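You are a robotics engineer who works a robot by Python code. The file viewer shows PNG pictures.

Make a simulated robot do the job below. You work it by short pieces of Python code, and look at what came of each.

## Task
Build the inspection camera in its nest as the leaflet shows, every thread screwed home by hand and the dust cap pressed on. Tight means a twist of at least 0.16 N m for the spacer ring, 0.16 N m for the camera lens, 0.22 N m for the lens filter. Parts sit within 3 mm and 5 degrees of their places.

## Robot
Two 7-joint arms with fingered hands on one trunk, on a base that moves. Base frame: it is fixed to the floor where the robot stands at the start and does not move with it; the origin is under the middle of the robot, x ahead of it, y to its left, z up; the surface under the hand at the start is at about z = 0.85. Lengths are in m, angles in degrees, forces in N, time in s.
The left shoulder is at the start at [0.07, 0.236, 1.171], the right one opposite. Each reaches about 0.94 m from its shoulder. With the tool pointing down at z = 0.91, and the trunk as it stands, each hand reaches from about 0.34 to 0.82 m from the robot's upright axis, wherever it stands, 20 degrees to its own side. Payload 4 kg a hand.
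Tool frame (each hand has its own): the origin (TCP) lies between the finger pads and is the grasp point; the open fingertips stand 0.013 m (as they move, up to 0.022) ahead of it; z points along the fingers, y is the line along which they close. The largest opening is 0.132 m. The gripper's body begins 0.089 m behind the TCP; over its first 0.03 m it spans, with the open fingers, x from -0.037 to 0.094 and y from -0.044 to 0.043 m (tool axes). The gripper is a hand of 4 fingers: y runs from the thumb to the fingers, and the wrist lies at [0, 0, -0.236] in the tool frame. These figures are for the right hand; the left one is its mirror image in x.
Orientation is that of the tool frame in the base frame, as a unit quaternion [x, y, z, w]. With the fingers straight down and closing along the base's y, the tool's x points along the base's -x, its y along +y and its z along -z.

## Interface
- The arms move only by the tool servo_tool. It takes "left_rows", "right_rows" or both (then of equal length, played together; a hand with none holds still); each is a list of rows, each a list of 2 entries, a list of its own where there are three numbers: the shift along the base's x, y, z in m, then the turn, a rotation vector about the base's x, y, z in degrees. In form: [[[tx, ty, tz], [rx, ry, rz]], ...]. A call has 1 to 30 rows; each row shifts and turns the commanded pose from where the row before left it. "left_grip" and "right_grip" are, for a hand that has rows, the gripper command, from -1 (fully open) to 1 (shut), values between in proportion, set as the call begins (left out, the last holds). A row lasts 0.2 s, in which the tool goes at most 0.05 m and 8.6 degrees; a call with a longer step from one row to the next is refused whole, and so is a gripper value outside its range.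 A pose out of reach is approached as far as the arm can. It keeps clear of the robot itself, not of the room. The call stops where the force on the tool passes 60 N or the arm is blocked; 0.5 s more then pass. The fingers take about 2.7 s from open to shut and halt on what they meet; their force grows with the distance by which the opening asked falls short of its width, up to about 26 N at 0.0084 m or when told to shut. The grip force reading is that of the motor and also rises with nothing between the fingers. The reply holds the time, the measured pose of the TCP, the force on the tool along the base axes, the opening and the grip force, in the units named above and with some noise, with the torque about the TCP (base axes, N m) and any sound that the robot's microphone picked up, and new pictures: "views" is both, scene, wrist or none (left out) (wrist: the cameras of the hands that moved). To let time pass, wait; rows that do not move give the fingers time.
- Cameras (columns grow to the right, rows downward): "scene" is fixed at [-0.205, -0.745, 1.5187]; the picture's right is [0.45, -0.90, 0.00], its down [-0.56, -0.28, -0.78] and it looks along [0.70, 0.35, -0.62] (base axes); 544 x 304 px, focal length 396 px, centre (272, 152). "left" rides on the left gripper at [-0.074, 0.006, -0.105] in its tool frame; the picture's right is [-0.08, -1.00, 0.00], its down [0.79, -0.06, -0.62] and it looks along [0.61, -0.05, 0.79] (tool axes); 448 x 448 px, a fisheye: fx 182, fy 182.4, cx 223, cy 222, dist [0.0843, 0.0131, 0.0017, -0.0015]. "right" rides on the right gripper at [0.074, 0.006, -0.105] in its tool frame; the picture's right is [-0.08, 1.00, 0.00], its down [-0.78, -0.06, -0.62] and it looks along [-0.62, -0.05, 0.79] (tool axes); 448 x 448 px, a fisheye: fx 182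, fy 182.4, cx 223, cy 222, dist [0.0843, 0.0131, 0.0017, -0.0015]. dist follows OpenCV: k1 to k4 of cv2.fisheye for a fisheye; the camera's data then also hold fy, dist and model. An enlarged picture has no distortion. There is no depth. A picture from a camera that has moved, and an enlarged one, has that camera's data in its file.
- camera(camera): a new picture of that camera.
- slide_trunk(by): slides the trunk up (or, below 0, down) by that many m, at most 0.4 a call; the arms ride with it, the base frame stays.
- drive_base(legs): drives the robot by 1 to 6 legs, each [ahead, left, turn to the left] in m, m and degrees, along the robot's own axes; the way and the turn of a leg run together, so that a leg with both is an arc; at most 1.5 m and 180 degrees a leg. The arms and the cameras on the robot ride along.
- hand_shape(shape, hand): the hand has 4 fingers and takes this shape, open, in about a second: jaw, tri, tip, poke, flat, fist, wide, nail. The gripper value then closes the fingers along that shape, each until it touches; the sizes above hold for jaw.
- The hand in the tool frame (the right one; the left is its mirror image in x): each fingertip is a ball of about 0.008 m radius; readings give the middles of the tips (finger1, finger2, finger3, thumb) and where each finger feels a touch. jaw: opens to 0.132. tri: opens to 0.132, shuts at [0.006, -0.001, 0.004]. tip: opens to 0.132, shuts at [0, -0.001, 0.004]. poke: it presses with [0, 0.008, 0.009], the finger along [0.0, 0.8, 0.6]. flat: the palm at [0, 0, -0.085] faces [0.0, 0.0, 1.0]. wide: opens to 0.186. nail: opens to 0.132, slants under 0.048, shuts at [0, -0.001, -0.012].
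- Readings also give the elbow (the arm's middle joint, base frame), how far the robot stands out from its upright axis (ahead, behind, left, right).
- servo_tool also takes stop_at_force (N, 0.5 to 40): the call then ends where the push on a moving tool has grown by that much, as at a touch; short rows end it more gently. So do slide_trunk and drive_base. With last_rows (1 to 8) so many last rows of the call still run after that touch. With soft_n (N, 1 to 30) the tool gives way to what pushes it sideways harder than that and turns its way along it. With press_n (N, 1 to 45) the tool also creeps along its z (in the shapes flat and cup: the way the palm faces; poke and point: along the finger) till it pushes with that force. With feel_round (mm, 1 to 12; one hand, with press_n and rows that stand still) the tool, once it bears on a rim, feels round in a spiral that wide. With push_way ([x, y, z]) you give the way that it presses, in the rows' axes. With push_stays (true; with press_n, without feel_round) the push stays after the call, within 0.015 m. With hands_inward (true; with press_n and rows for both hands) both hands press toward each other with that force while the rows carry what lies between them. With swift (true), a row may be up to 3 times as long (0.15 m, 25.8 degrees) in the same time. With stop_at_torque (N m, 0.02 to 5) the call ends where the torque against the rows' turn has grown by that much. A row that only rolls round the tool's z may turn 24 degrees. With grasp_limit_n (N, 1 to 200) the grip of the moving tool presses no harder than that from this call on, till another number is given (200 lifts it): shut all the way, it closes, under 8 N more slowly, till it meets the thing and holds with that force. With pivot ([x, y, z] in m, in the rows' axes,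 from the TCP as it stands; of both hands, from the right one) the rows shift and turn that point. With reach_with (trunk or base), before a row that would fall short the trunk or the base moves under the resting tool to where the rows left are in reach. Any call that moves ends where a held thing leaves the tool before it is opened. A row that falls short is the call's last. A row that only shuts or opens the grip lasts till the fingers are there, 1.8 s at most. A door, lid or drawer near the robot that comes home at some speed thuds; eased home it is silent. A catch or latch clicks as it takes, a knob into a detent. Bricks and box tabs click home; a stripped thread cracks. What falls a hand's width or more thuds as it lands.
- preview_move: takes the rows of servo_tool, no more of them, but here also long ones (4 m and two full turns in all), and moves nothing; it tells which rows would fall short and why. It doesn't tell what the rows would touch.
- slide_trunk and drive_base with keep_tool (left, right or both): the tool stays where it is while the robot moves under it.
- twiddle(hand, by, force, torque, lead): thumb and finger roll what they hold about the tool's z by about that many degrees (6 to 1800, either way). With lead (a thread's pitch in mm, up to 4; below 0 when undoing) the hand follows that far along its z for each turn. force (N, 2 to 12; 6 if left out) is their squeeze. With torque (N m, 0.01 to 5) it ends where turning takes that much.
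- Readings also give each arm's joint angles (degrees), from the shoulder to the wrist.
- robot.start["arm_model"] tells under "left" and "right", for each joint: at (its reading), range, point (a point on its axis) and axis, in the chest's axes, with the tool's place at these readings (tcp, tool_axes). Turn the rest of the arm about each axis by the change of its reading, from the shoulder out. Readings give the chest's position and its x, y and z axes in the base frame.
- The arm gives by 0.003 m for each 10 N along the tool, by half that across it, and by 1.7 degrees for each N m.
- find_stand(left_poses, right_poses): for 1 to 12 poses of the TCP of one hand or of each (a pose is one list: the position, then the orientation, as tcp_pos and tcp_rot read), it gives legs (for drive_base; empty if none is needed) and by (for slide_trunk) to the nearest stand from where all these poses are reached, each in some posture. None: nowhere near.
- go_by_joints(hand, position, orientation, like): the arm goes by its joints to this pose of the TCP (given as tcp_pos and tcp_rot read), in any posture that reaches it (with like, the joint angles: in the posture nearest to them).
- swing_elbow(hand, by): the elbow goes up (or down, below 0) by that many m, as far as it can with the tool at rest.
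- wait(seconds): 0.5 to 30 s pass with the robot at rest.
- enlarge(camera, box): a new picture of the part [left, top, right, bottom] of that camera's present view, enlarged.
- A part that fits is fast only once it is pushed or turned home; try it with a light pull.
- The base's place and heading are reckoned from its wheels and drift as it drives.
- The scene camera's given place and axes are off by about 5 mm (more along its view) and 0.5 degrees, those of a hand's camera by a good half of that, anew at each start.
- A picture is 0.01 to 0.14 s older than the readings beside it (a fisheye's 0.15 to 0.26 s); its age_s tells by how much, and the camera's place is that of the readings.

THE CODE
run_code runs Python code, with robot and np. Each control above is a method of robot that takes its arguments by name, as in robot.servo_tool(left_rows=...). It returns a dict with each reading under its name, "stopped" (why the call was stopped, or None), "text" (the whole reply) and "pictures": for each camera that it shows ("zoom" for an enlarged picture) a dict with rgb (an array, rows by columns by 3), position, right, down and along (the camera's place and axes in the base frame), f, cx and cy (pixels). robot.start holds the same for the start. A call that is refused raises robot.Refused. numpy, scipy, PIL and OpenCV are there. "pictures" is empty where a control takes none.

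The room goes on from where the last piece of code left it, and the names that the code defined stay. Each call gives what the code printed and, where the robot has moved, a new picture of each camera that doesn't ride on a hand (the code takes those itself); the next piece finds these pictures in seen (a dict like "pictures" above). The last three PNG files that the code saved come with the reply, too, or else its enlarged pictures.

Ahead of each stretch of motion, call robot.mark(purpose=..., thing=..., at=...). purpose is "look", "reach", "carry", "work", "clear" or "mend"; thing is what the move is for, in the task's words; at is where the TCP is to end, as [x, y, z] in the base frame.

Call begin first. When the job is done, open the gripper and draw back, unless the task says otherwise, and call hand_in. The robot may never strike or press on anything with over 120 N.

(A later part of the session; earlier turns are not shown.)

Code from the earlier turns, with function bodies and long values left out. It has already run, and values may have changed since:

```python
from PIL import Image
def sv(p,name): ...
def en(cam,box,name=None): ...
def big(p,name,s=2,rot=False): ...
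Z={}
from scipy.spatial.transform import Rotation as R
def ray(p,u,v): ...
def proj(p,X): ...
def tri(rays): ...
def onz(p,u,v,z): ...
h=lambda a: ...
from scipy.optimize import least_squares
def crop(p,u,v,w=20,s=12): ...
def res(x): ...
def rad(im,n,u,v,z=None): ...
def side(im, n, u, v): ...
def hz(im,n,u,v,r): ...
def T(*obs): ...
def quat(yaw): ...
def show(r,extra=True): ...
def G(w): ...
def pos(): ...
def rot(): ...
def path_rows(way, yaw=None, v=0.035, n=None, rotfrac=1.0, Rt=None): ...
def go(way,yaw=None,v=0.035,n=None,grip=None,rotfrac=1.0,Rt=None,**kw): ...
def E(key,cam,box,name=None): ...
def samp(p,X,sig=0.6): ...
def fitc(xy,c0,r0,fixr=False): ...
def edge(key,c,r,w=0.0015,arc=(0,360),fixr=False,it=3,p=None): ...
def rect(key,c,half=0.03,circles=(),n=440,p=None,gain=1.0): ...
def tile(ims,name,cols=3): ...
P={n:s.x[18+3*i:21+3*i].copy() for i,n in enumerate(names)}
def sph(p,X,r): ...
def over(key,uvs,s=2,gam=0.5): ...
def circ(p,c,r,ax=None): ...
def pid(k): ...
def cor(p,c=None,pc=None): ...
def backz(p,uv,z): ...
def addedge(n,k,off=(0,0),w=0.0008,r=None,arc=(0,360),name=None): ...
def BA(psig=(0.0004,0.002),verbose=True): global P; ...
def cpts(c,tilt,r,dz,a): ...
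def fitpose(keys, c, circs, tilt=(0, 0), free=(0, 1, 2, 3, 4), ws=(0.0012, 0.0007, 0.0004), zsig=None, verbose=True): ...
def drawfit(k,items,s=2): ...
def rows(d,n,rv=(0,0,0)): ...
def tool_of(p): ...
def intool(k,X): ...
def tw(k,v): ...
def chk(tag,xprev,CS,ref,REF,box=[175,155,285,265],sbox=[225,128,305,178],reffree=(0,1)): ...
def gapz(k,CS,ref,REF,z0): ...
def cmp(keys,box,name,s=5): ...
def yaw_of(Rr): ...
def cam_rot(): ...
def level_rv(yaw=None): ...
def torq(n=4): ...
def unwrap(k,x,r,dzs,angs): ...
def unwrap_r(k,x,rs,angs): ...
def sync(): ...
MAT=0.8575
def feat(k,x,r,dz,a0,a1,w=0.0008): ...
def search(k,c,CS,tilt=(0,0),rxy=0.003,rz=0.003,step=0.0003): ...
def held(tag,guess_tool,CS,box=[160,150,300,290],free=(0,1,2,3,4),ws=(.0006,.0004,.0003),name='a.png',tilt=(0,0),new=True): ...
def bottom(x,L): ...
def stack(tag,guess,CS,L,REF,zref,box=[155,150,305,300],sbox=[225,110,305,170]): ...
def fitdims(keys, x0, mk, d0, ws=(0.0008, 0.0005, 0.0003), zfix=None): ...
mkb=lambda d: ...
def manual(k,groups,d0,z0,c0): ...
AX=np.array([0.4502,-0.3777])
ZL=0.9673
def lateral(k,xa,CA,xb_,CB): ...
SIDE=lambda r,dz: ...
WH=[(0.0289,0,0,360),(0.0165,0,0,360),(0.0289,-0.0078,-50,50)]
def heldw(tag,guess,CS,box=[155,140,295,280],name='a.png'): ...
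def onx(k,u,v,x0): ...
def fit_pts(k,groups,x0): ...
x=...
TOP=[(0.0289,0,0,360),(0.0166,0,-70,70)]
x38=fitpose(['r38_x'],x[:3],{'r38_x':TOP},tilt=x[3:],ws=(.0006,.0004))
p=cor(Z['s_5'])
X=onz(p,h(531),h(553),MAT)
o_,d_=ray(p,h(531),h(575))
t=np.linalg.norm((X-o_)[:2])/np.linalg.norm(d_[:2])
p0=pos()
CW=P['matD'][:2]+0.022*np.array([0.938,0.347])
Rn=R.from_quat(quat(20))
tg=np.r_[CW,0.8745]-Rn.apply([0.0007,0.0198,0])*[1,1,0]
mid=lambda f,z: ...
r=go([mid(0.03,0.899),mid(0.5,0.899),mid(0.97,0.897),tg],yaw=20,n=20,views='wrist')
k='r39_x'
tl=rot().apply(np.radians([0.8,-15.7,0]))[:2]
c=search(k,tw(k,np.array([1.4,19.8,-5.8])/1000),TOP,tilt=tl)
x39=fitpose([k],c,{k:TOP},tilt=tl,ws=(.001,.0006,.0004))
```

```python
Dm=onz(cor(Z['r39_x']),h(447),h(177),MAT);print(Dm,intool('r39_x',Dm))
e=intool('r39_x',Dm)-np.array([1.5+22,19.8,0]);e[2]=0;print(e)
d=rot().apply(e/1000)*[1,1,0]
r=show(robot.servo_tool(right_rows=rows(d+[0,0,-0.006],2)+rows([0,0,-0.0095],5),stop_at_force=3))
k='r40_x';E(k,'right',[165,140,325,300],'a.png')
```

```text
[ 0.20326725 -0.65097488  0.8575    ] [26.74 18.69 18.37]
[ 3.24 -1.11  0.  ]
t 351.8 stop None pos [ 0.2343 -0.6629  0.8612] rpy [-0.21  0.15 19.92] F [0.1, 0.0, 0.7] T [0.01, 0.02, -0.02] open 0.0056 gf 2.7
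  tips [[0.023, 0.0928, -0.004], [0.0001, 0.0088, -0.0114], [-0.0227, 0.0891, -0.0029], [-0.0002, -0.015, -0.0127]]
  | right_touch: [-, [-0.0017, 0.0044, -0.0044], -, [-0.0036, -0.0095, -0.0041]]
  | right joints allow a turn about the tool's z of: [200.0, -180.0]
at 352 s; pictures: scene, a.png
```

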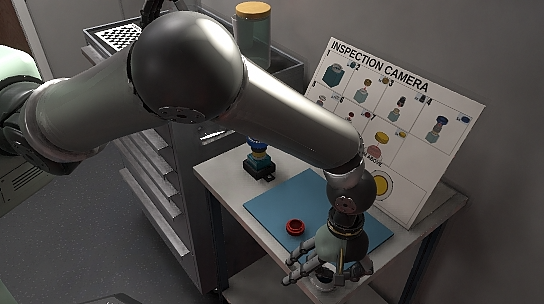

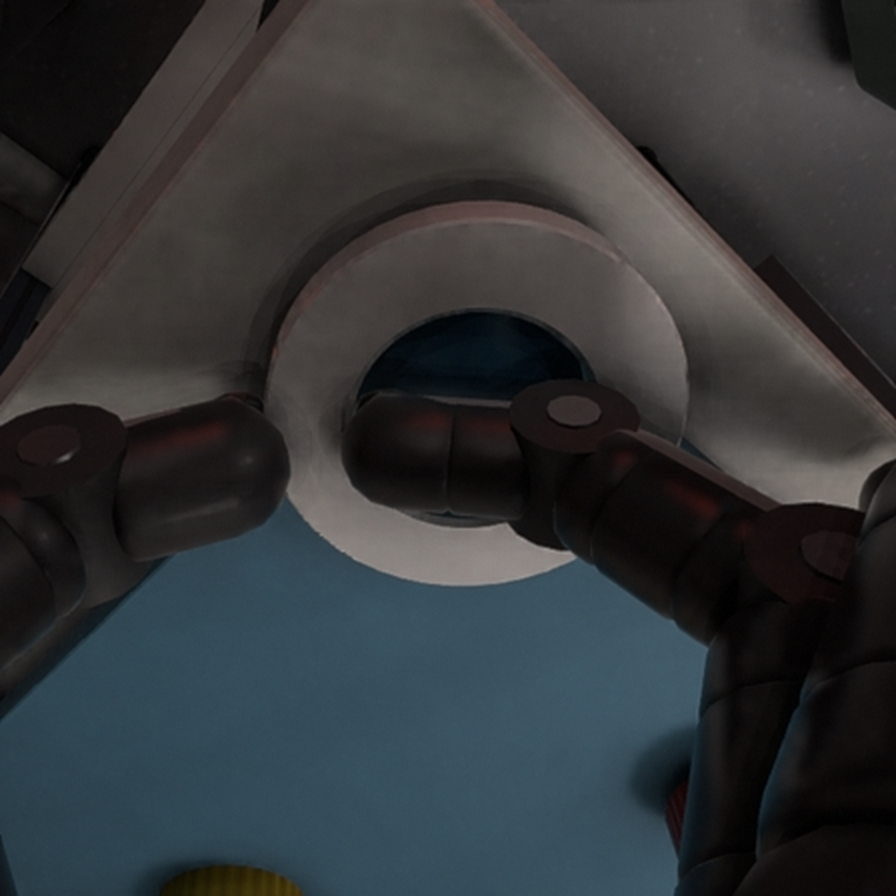

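```python
k='r40_x';WT=[(0.0289,0,-100,100),(0.0289,0,140,220),(0.0166,0,-70,70),(0.0292,-0.0072,-50,50)]
c=search(k,tw(k,np.array([1.4,19.8,-5.8])/1000),WT);x40=fitpose([k],c,{k:WT},ws=(.001,.0006,.0004));print(intool(k,x40))
if np.degrees(np.linalg.norm(x40[3:]))<7:
    r=show(robot.servo_tool(right_rows=rows([0,0,-0.001],1)+rows([0,0,0],4),right_grip=G(0.018)))
    x41=heldw('41',[1,20,-6],WT,box=[165,140,325,300])
```

```text
fit ['r40_x'] [ 0.2255 -0.6416  0.8625] tilt [ 2.15 -0.74] inl 0.85 n 95
[-0.88 20.01 -1.9 ]
t 353.1 stop None pos [ 0.2345 -0.662   0.8584] rpy [-0.21  0.15 19.92] F [-0.6, 0.6, -0.7] T [0.02, 0.01, 0.03] open 0.0177 gf 0.0
  tips [[0.0229, 0.1011, -0.0118], [-0.0001, 0.0167, -0.0105], [-0.0228, 0.1008, -0.0103], [-0.0006, -0.0193, -0.0111]]
  | right_mean force: [0.18, -0.14, 0.19]
  | right joints allow a turn about the tool's z of: [200.0, -180.0]
fit ['r41_x'] [ 0.2253 -0.6427  0.8639] tilt [ 0.29 -1.17] inl 0.78 n 116
in tool [ 0.26 19.87 -6.13]
at 353 s; pictures: scene, a.png
```

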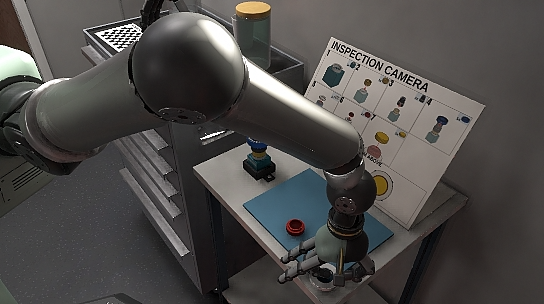

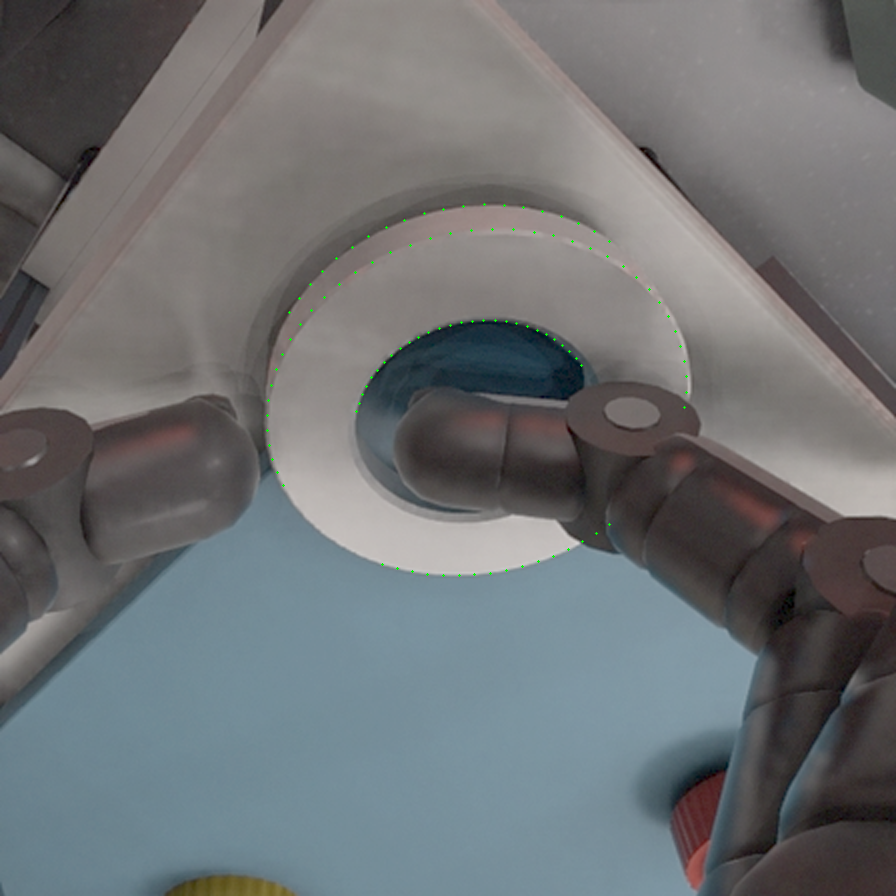

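```python
sync();p0=pos();d=rot().apply(np.array([-0.3,20.8,0])/1000)*[1,1,0]
robot.mark(purpose='mend',thing='diffuser ring',at=list(map(float,np.r_[(p0+d)[:2],0.867])))
r=go([p0+[0,0,0.024],np.r_[(p0+d)[:2],0.887]],n=6)
r=show(robot.hand_shape(shape='tip',hand='right'))
x42=heldw('42',[0,-1,21],WH,box=[150,125,300,275])
```

```text
t 354.7 stop None pos [ 0.2281 -0.6428  0.8904] rpy [-0.23  0.04 19.92] F [-0.5, -0.2, 0.6] T [0.04, 0.0, 0.04] open 0.0178 gf 0.0
  tips [[0.0229, 0.1025, -0.0119], [-0.0001, 0.0167, -0.0105], [-0.0222, 0.1016, -0.0102], [-0.0006, -0.0193, -0.0111]]
  | right joints allow a turn about the tool's z of: [190.0, -170.0]
t 355.6 stop None pos [ 0.228  -0.643   0.8903] rpy [-0.21  0.15 19.92] F [-0.2, 1.4, -0.4] T [0.01, 0.01, 0.01] open 0.1307 gf 0.1
  tips [[0.0229, 0.1025, -0.0119], [-0.0001, 0.0719, 0.0063], [-0.0222, 0.1016, -0.0102], [0.0006, -0.0721, 0.0048]]
fit ['r42_x'] [ 0.2259 -0.6434  0.8664] tilt [ 0.27 -1.04] inl 0.8 n 196
in tool [ 0.56 -1.06 23.41]
at 356 s; pictures: scene, a.png
```

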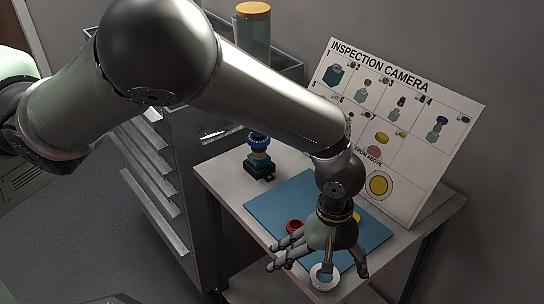

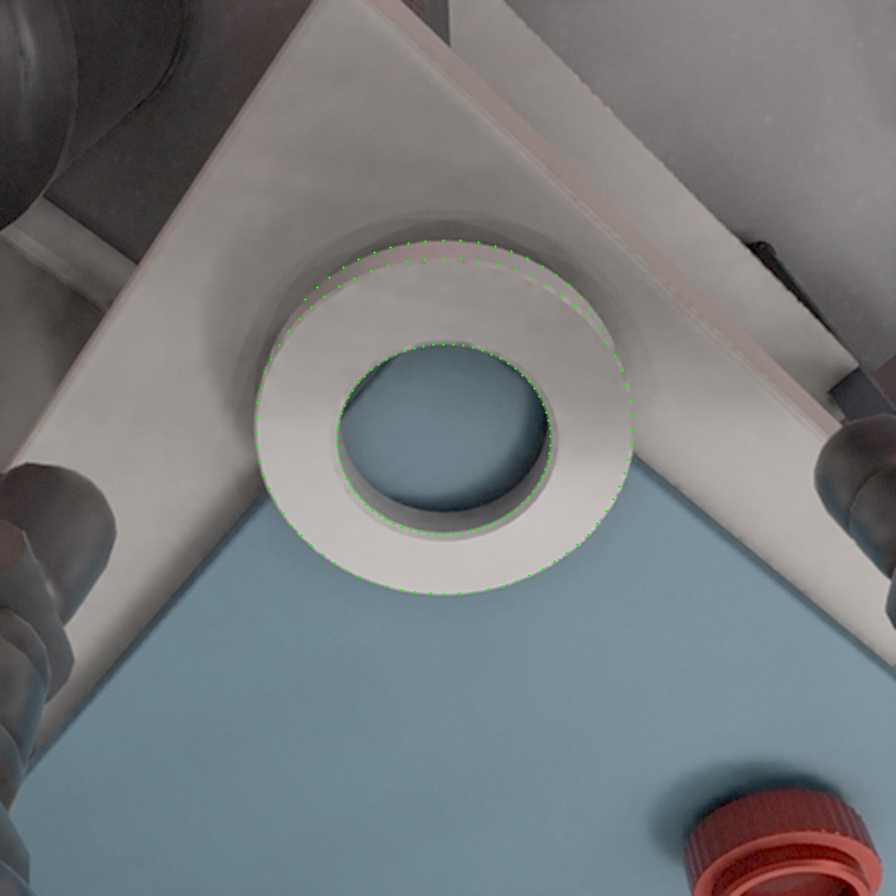

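```python
sync()
rw=rows([0,0,-0.018],6,level_rv(20))+rows([0,0,-0.0075],5)+rows([0,0,0.0008],1)
r=show(robot.servo_tool(right_rows=rw,right_grip=G(0.072),stop_at_force=2.5,last_rows=1))
x43=heldw('43',[0,-1,1],WH,box=[155,140,295,280],name='b.png')
```

```text
t 358.4 stop stopped in row 12 (right hand): the force on the tool changed by as much as was asked; the commanded pose now lies on the row's line, as far along as the tool got pos [ 0.2274 -0.6434  0.8646] rpy [-0.09  0.13 19.92] F [0.5, 0.2, 1.1] T [0.03, -0.02, 0.01] open 0.0725 gf 0.0
  tips [[0.0233, 0.1007, -0.0112], [-0.0001, 0.0441, 0.0042], [-0.0228, 0.0986, -0.0086], [-0.0007, -0.0465, 0.0045]]
  | right_touch: [-, [-0.001, 0.0457, 0.0143], -, -]
  | right joints allow a turn about the tool's z of: [190.0, -170.0]
  | stopped in row 12 (right hand): the force on the tool changed by as much as was asked; the commanded pose now lies on the row's line, as far along as the tool got
fit ['r43_x'] [ 0.2244 -0.6433  0.8659] tilt [ 0.28 -1.1 ] inl 0.79 n 195
in tool [ 1.64 -1.24 -0.92]
at 358 s; pictures: scene, b.png
```

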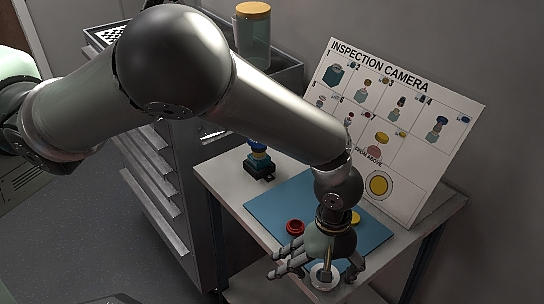

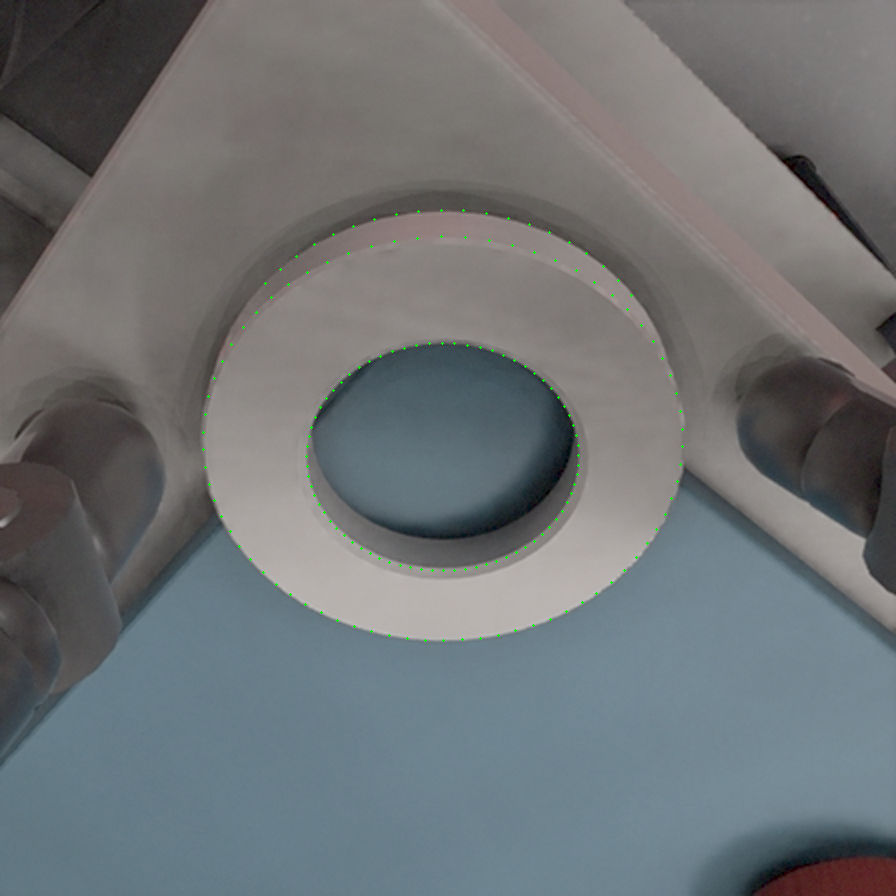

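```python
d=rot().apply([0.0009,0,-0.0012])
r=show(robot.servo_tool(right_rows=rows(d,1)+rows([0,0,0],6),right_grip=1,grasp_limit_n=8))
x44=heldw('44',[0,-1,0.5],WH,box=[155,140,295,280],name='b.png')
robot.mark(purpose='carry',thing='diffuser ring',at=[float(AX[0]),float(AX[1]),0.982])
r=show(robot.servo_tool(right_rows=rows([0.002,0.002,0.016],3)))
x45=heldw('45',[0,-1,0.5],WH,box=[155,140,295,280])
```

```text
t 360.3 stop None pos [ 0.2261 -0.6429  0.8655] rpy [-0.21  0.15 19.92] F [-0.7, -0.1, 1.2] T [0.03, -0.04, 0.03] open 0.0523 gf 8.0
  tips [[0.0239, 0.09, -0.0023], [0.0011, 0.0343, 0.0049], [-0.0227, 0.0891, -0.0022], [-0.0006, -0.0363, 0.0031]]
  | right_mean force: [-0.29, -0.12, -0.01]
  | right_touch: [-, [0.0001, 0.0282, 0.0055], -, [-0.0003, -0.0284, 0.0024]]
  | right joints allow a turn about the tool's z of: [190.0, -170.0]
fit ['r44_x'] [ 0.224  -0.6431  0.8663] tilt [ 0.32 -1.09] inl 0.81 n 190
in tool [ 0.34 -0.68 -0.57]
t 361.4 stop None pos [ 0.2281 -0.6403  0.8813] rpy [-0.23  0.04 19.92] F [-1.2, -0.4, 0.3] T [-0.04, 0.0, 0.05] open 0.0522 gf 7.6
  tips [[0.0233, 0.0781, 0.0031], [0.0011, 0.0343, 0.0049], [-0.0232, 0.0854, 0.0007], [-0.0006, -0.0363, 0.0031]]
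  | right_touch: [-, [-0.0003, 0.0279, 0.0048], -, [-0.0005, -0.0291, 0.0024]]
  | right joints allow a turn about the tool's z of: [190.0, -170.0]
fit ['r45_x'] [ 0.2269 -0.6415  0.8827] tilt [ 0.47 -1.21] inl 0.77 n 187
in tool [ 0.2  -0.74 -0.2 ]
at 361 s; pictures: scene, b.png, a.png
```

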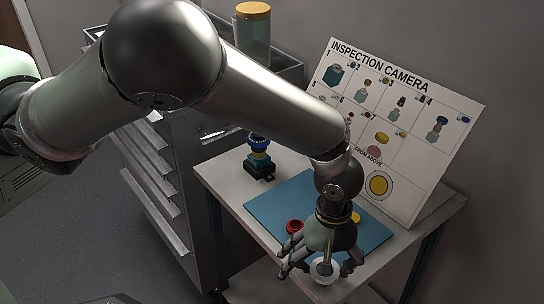

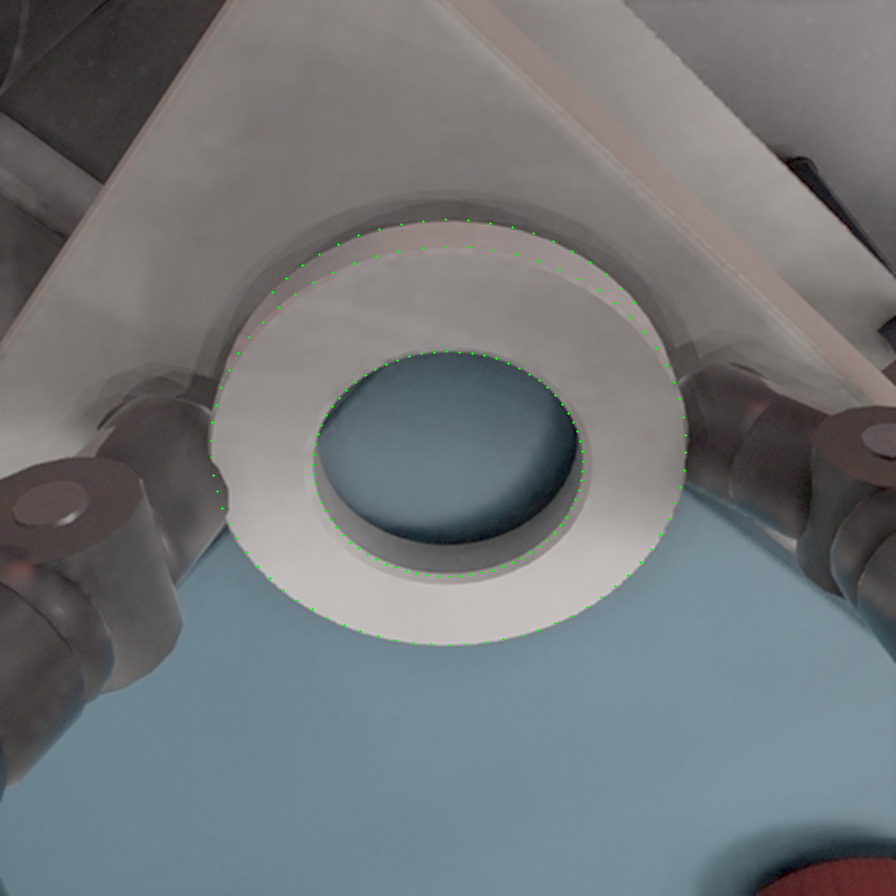

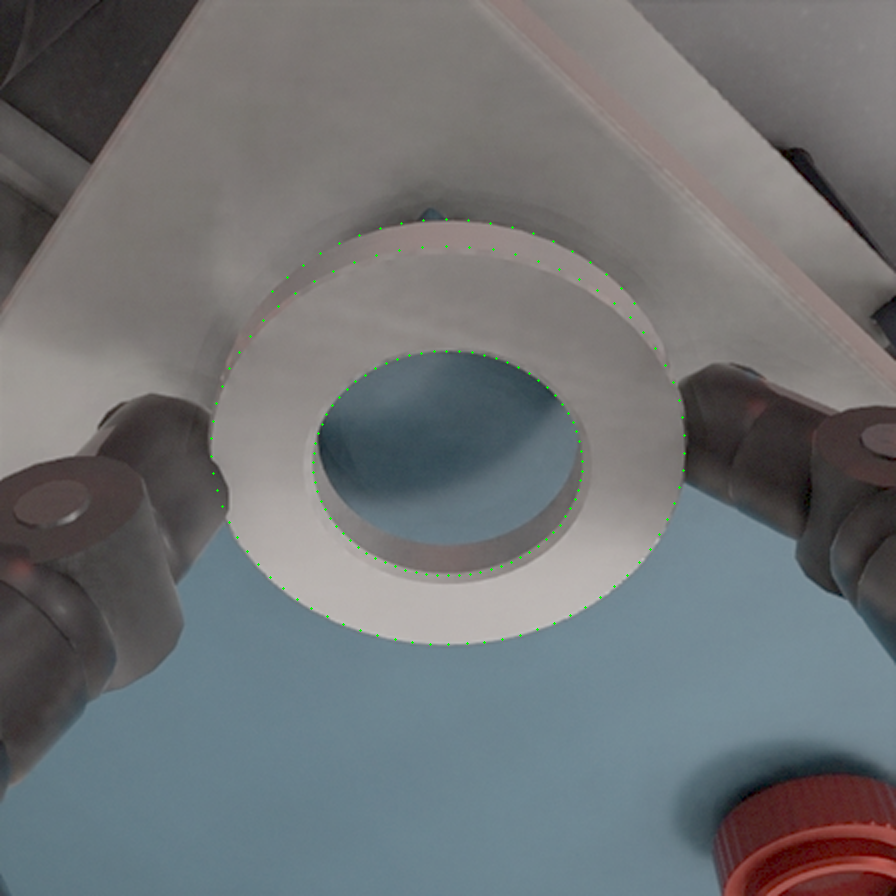

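```python
sync();p0=pos();Rn=R.from_quat(quat(-50))
tg=np.r_[AX,ZL+0.0076+0.007]-Rn.apply([0,-0.0007,0])
robot.mark(purpose='carry',thing='diffuser ring',at=list(map(float,tg)))
r=go([p0+[0.035,0.04,0.125],tg+[0,0,0.035],tg],yaw=-50,v=0.033)
x46=heldw('46',[0,-.7,-0.2],WH,box=[150,120,300,285])
E('s46','scene',[225,100,305,170])
k='r46_x';LREF=[(0.0159,0,125,235),(0.0294,-0.0237,-50,50)]
xb=fitpose([k],search(k,np.r_[x46[:2],ZL],LREF,rz=0,rxy=.003),{k:LREF},free=(0,1),ws=(.0005,.0003))
xb2=fitpose([k],xb[:3],{k:LREF[:1]},free=(0,1),ws=(.001,.0005,.0003))
for b in(xb,xb2): print('tool',rot().inv().apply(bottom(x46,.0078)-b[:3])*1000)
Image.fromarray(drawfit(k,[(x46,WH),(xb2,LREF)])).save('a.png')
v,rt=lateral('s46',x46[:3],SIDE(0.0292,-0.002)+SIDE(0.0292,-0.006),np.r_[AX,ZL],SIDE(0.0197,-0.040)+SIDE(0.0197,-0.044))
Image.fromarray(drawfit('s46',[(x46,WH)])).save('b.png')
```

```text
t 365.7 stop None pos [ 0.4526 -0.3774  0.9823] rpy [  0.     0.   -50.05] F [0.0, -0.6, -0.6] T [0.0, -0.02, -0.03] open 0.0522 gf 8.1
  tips [[0.0232, 0.078, 0.0038], [0.0011, 0.0343, 0.0049], [-0.0232, 0.0775, 0.0032], [-0.0006, -0.0363, 0.0031]]
  | right_touch: [-, [-0.0004, 0.0283, 0.0044], -, [-0.0003, -0.0295, 0.0031]]
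  | right joints allow a turn about the tool's z of: [70.0, -270.0]
fit ['r46_x'] [ 0.4501 -0.376   0.9838] tilt [-0.13 -0.37] inl 0.76 n 196
in tool [ 0.49 -0.81 -1.  ]
fit ['r46_x'] [ 0.4497 -0.3756  0.9673] tilt [0. 0.] inl 0.74 n 46
fit ['r46_x'] [ 0.45   -0.3755  0.9673] tilt [0. 0.] inl 0.64 n 28
tool [-0.60994078  0.09870711 -8.74548147]
tool [-0.50689058 -0.22221822 -8.74548147]
scene lateral mm 0.27 [ 0.49 -0.87] [ 0.4509 -0.3767  0.9838] [ 0.45   -0.3769  0.9673]
at 366 s; pictures: scene, a.png, b.png
```

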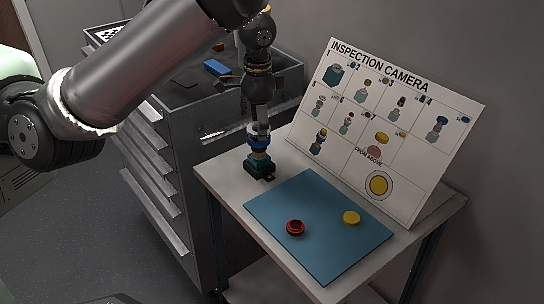

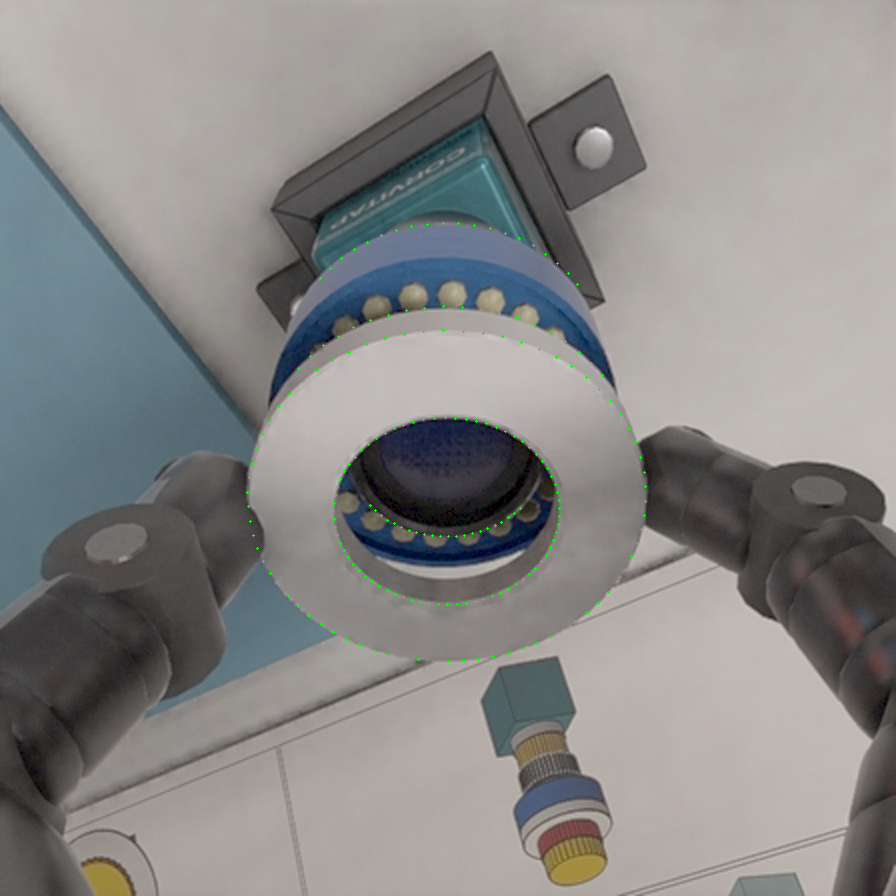

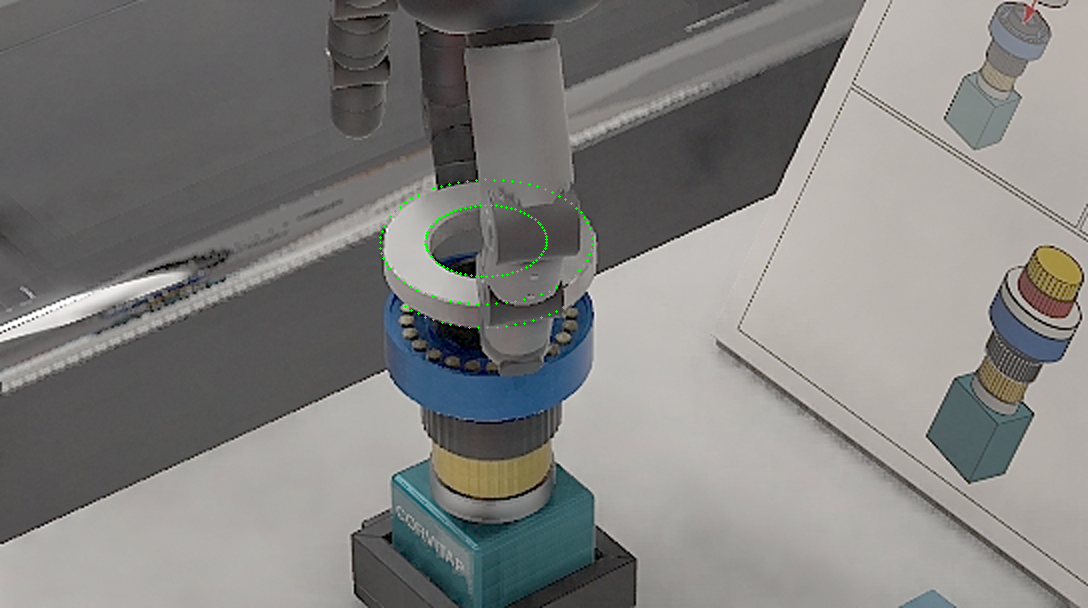

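```python
p0=pos();d=rot().apply([0.0004,0,0])*[1,1,0]
robot.mark(purpose='carry',thing='diffuser ring',at=list(map(float,p0+d-[0,0,0.017])))
r=show(robot.servo_tool(right_rows=rows(d+[0,0,-0.004],1)+rows([0,0,-0.009],3)+rows([0,0,-0.007],4),stop_at_force=3))
print(pos()-p0)
x47=heldw('47',[0,-.7,-0.5],WH,box=[150,120,300,285]);E('s47','scene',[225,100,305,170],'b.png')
```

```text
t 367.8 stop stopped in row 8 (right hand): the force on the tool changed by as much as was asked; the commanded pose now lies on the row's line, as far along as the tool got pos [ 0.4524 -0.3779  0.9659] rpy [-5.000e-02  1.000e-01 -5.005e+01] F [-0.1, -0.5, 1.2] T [-0.02, 0.03, -0.01] open 0.0518 gf 7.8
  tips [[0.0232, 0.078, 0.0038], [-0.0002, 0.0331, 0.0045], [-0.0232, 0.0775, 0.0032], [-0.0006, -0.0363, 0.0031]]
  | right_touch: [-, [-0.0001, 0.0273, 0.0044], -, [-0.0001, -0.0284, 0.0042]]
  | right joints allow a turn about the tool's z of: [70.0, -280.0]
  | stopped in row 8 (right hand): the force on the tool changed by as much as was asked; the commanded pose now lies on the row's line, as far along as the tool got
[-0.0002 -0.0005 -0.0164]
fit ['r47_x'] [ 0.4509 -0.3779  0.9667] tilt [-0.6  -0.71] inl 0.77 n 199
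in tool [ 0.24 -1.26 -1.05]
at 368 s; pictures: scene, a.png, b.png
```

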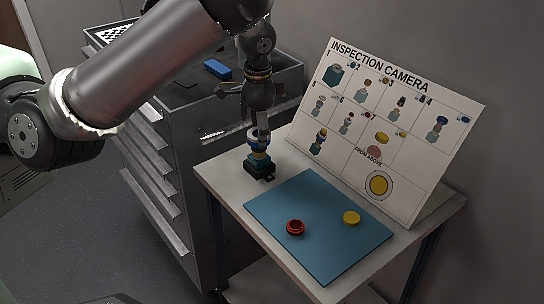

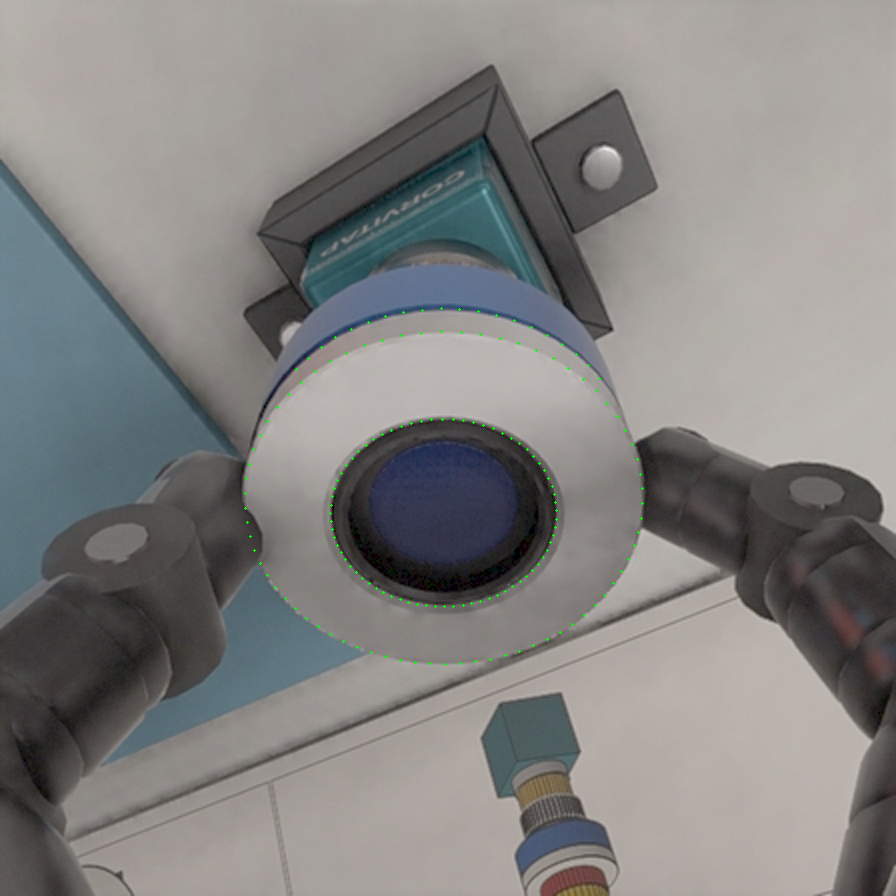

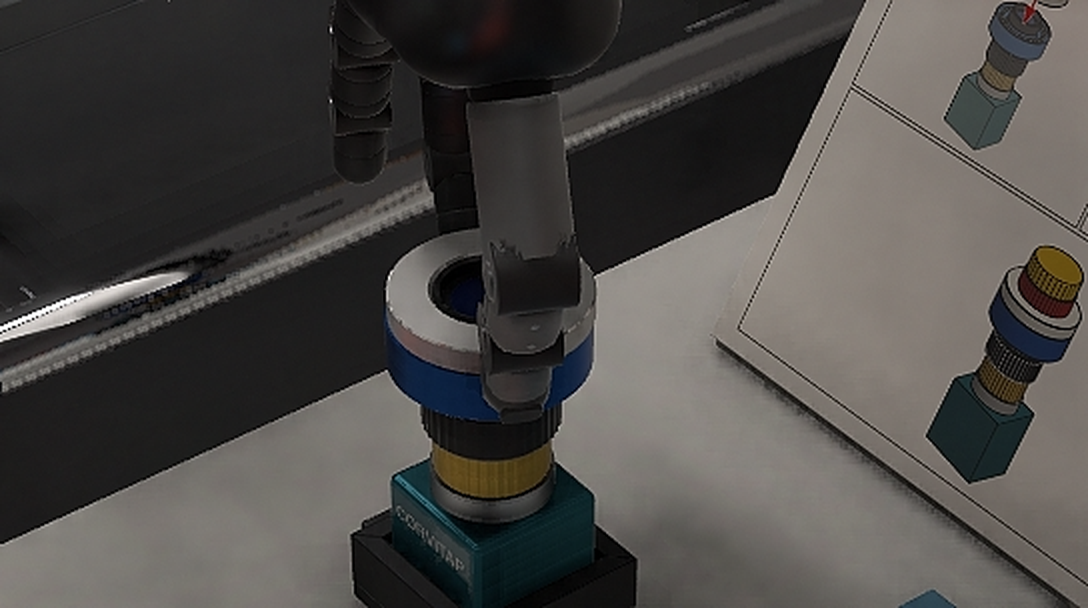

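```python
robot.mark(purpose='clear',thing='diffuser ring',at=list(map(float,pos())))
r=show(robot.servo_tool(right_rows=rows([0,0,0],1),right_grip=G(0.070)))
sync();p0=pos()
tg=np.r_[P['red'][:2],0.897]-R.from_quat(quat(-50)).apply([0,-0.0008,0])
robot.mark(purpose='reach',thing='lens filter',at=list(map(float,tg)))
r=go([p0+[0,0,0.055],tg+[0.01,0.012,0.12],tg],yaw=-50,v=0.035,views='wrist')
big(r['pictures']['right'],'b.png')
RD=[(0.0154,0,120,240),(0.0134,0,0,360),(0.0198,-0.004,50,130),(0.0198,-0.004,230,310),(0.0198,-0.0147,-50,50)]
x48=heldw('48',[0,-.8,19.5],RD,box=[170,145,280,255])
E('s48','scene',[225,100,305,180],'c.png')
```

```text
t 369.5 stop None pos [ 0.4526 -0.3779  0.9656] rpy [ 1.000e-01  5.000e-02 -5.005e+01] F [-0.3, 0.2, -0.4] T [0.01, 0.03, 0.01] open 0.0697 gf 0.0
  tips [[0.0231, 0.1011, -0.011], [-0.0005, 0.0434, 0.0051], [-0.0234, 0.0985, -0.0092], [0.0002, -0.0451, 0.0037]]
  | right_mean force: [-0.08, -0.06, 0.57]
  | right joints allow a turn about the tool's z of: [70.0, -280.0]
t 372.7 stop None pos [ 0.3045 -0.542   0.8949] rpy [-1.000e-01 -5.000e-02 -5.005e+01] F [-0.3, 0.3, -0.5] T [0.02, 0.03, 0.02] open 0.0697 gf 0.0
  tips [[0.0224, 0.1018, -0.0122], [-0.0005, 0.0434, 0.0051], [-0.023, 0.1022, -0.0121], [0.0002, -0.0451, 0.0037]]
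  | right joints allow a turn about the tool's z of: [100.0, -250.0]
fit ['r48_x'] [ 0.3043 -0.5428  0.8749] tilt [ 0.09 -0.4 ] inl 0.78 n 157
in tool [-1.68 -0.29 21.32]
at 373 s; pictures: scene, b.png, a.png, c.png
```

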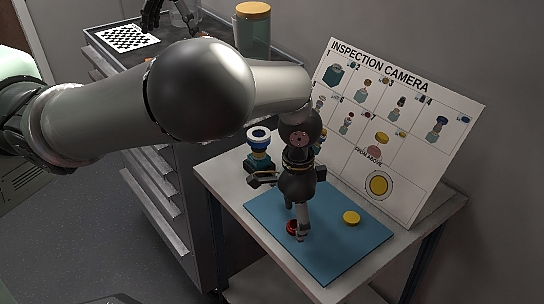

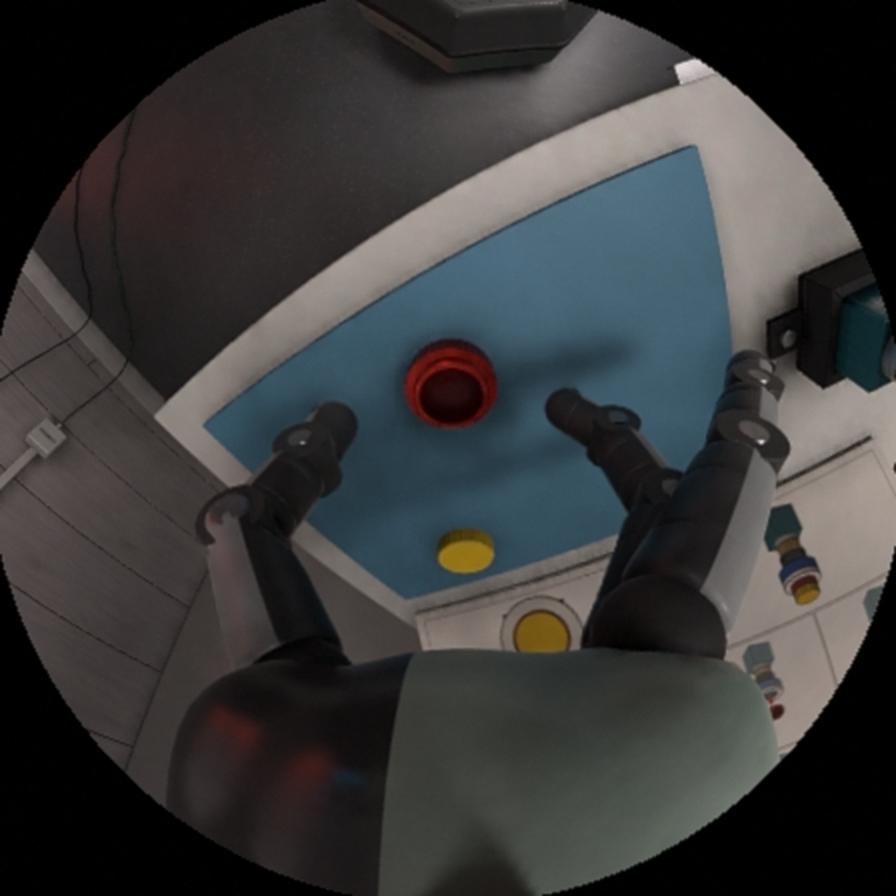

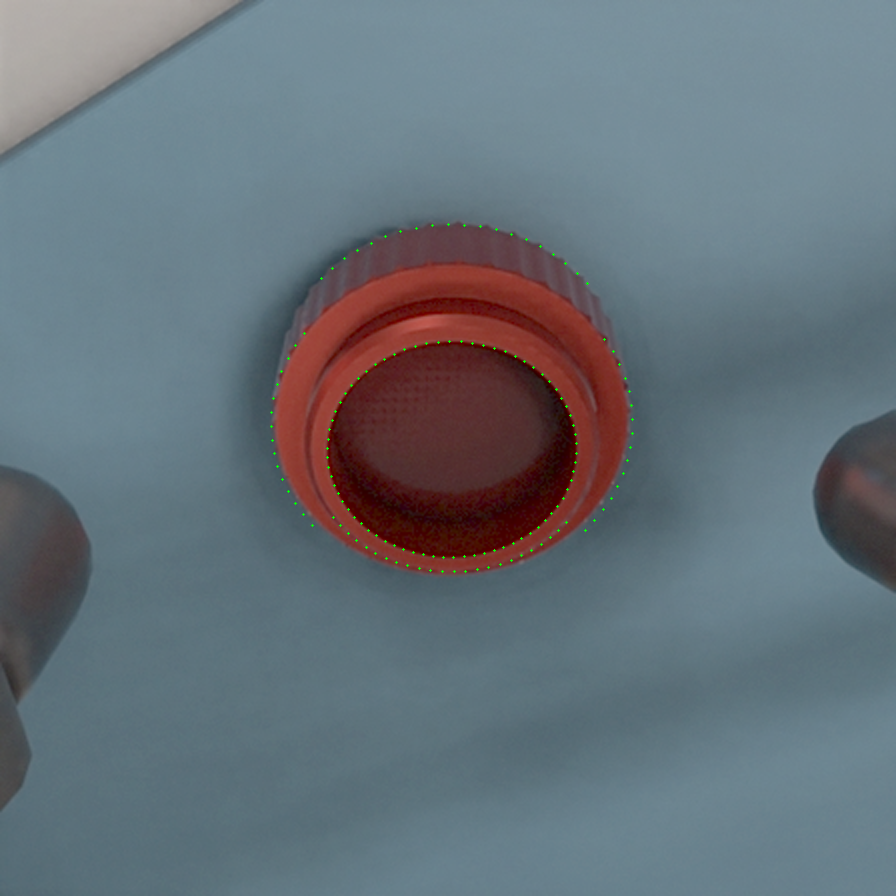

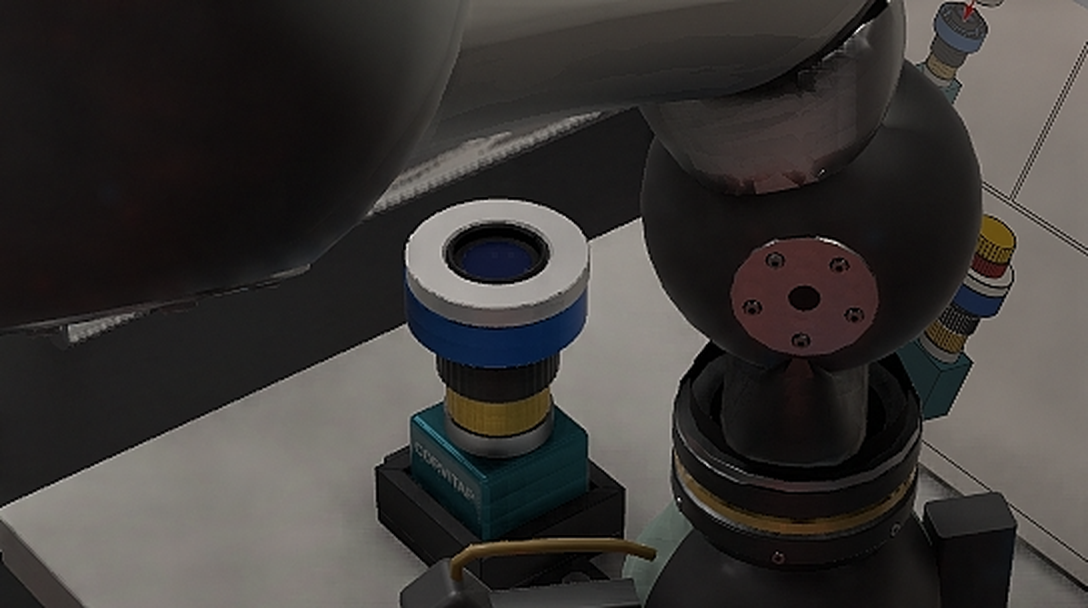

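```python
ZR=0.8774
a=manual('r48_x',[(lambda d:(d[0],0),[(452,341),(452,557),(328,450),(577,450)]),(lambda d:(d[1],d[2]),[(452,264),(275,420),(630,420),(345,295),(560,295),(315,518),(590,518)]),(lambda d:(d[1],d[3]),[(452,224),(370,243),(535,243)])],[.0134,.0198,-.005,-.015],ZR,P['red'][:2])
b=manual('s_4',[(lambda d:(d[0],0),[(158,129),(158,240),(86,186),(230,186)]),(lambda d:(d[1],d[2]),[(50,215),(261,212),(155,283)]),(lambda d:(d[1],d[3]),[(152,321)])],[.0134,.0198,-.005,-.015],ZR,P['red'][:2])
mkr=lambda d:[(d[0],0,0,360),(d[1],d[2],-135,135),(d[1],d[3],-50,50)]
for k,x in(('r48_x',a),('s_4',b)):
    d,xs=fitdims([k],{k:np.r_[x[:2],ZR]},mkr,x[2:],ws=(.0004,.0003))
    Image.fromarray(drawfit(k,[(xs[k],mkr(d))])).save('a.png' if k[0]=='r' else 'b.png')
    if k[0]=='r': print(intool(k,xs[k]));dr=d
```

```text
r48_x [ 0.3035 -0.5415] [ 13.15  19.19  -4.85 -15.05] [ 0.02  0.02  0.02 -0.06 -0.04 -0.02 -0.01  0.1  -0.04 -0.09  0.1  -0.02
  0.02  0.  ]
s_4 [ 0.3061 -0.5437] [ 13.67  20.33  -4.45 -15.44] [-0.04  0.01 -0.22  0.25  0.28 -0.21 -0.07 -0.  ]
[ 13.14  19.09  -5.01 -15.5 ] {'r48_x': array([ 0.3033, -0.5416,  0.8774])} 0.94
[-0.2  -0.22 18.84]
[ 13.49  19.62  -4.99 -16.03] {'s_4': array([ 0.306 , -0.5437,  0.8774])} 0.93
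at 373 s; pictures: a.png, b.png
```

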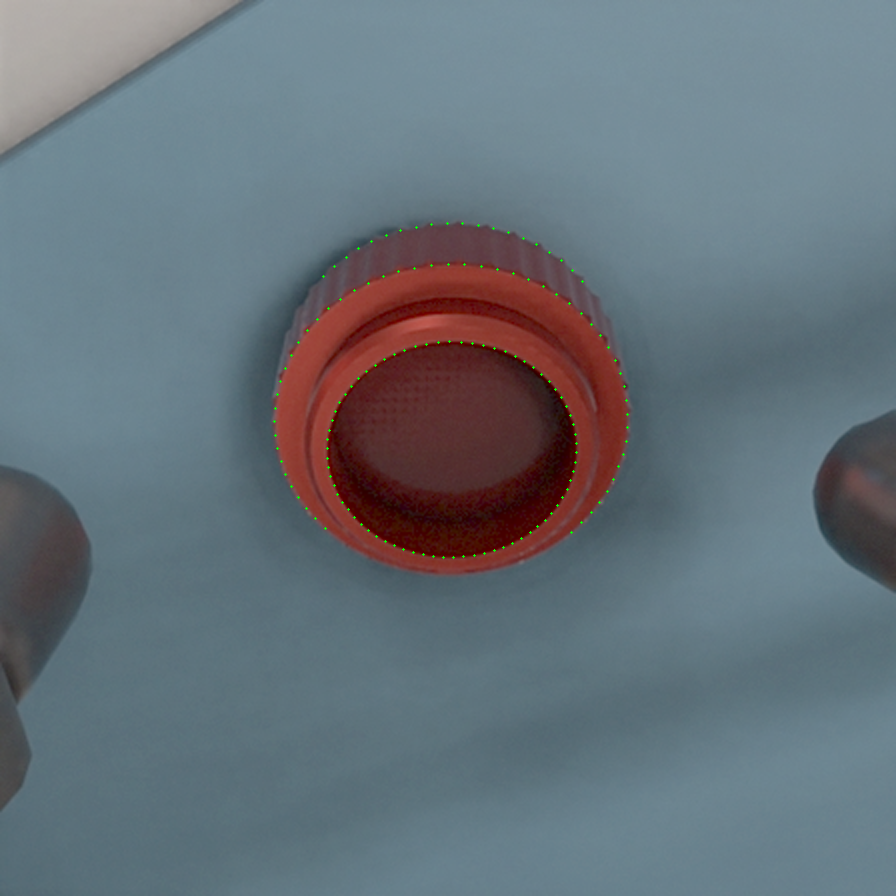

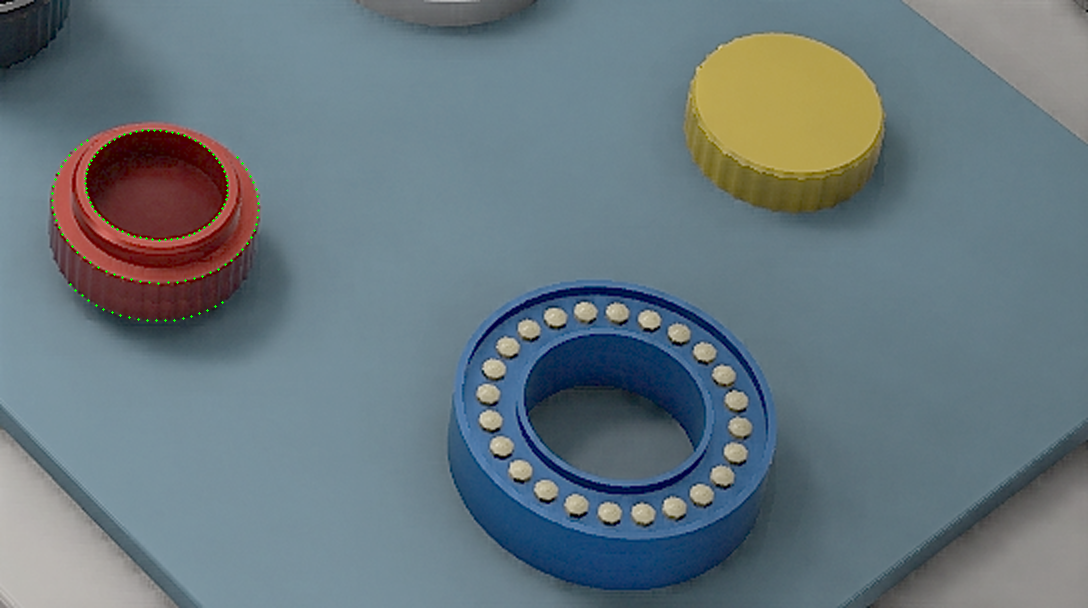

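```python
E('r48_A','right',[330,55,366,91]);E('r48_D','right',[85,195,121,231]);E('r48_C','right',[187,280,223,316]);E('s48b','scene',[265,190,335,250])
tile([over(k,[],1) for k in('r48_A','r48_D','r48_C')],'a.png');Image.fromarray(over('s48b',[])).save('b.png')
```

```text
at 373 s; pictures: a.png, b.png
```

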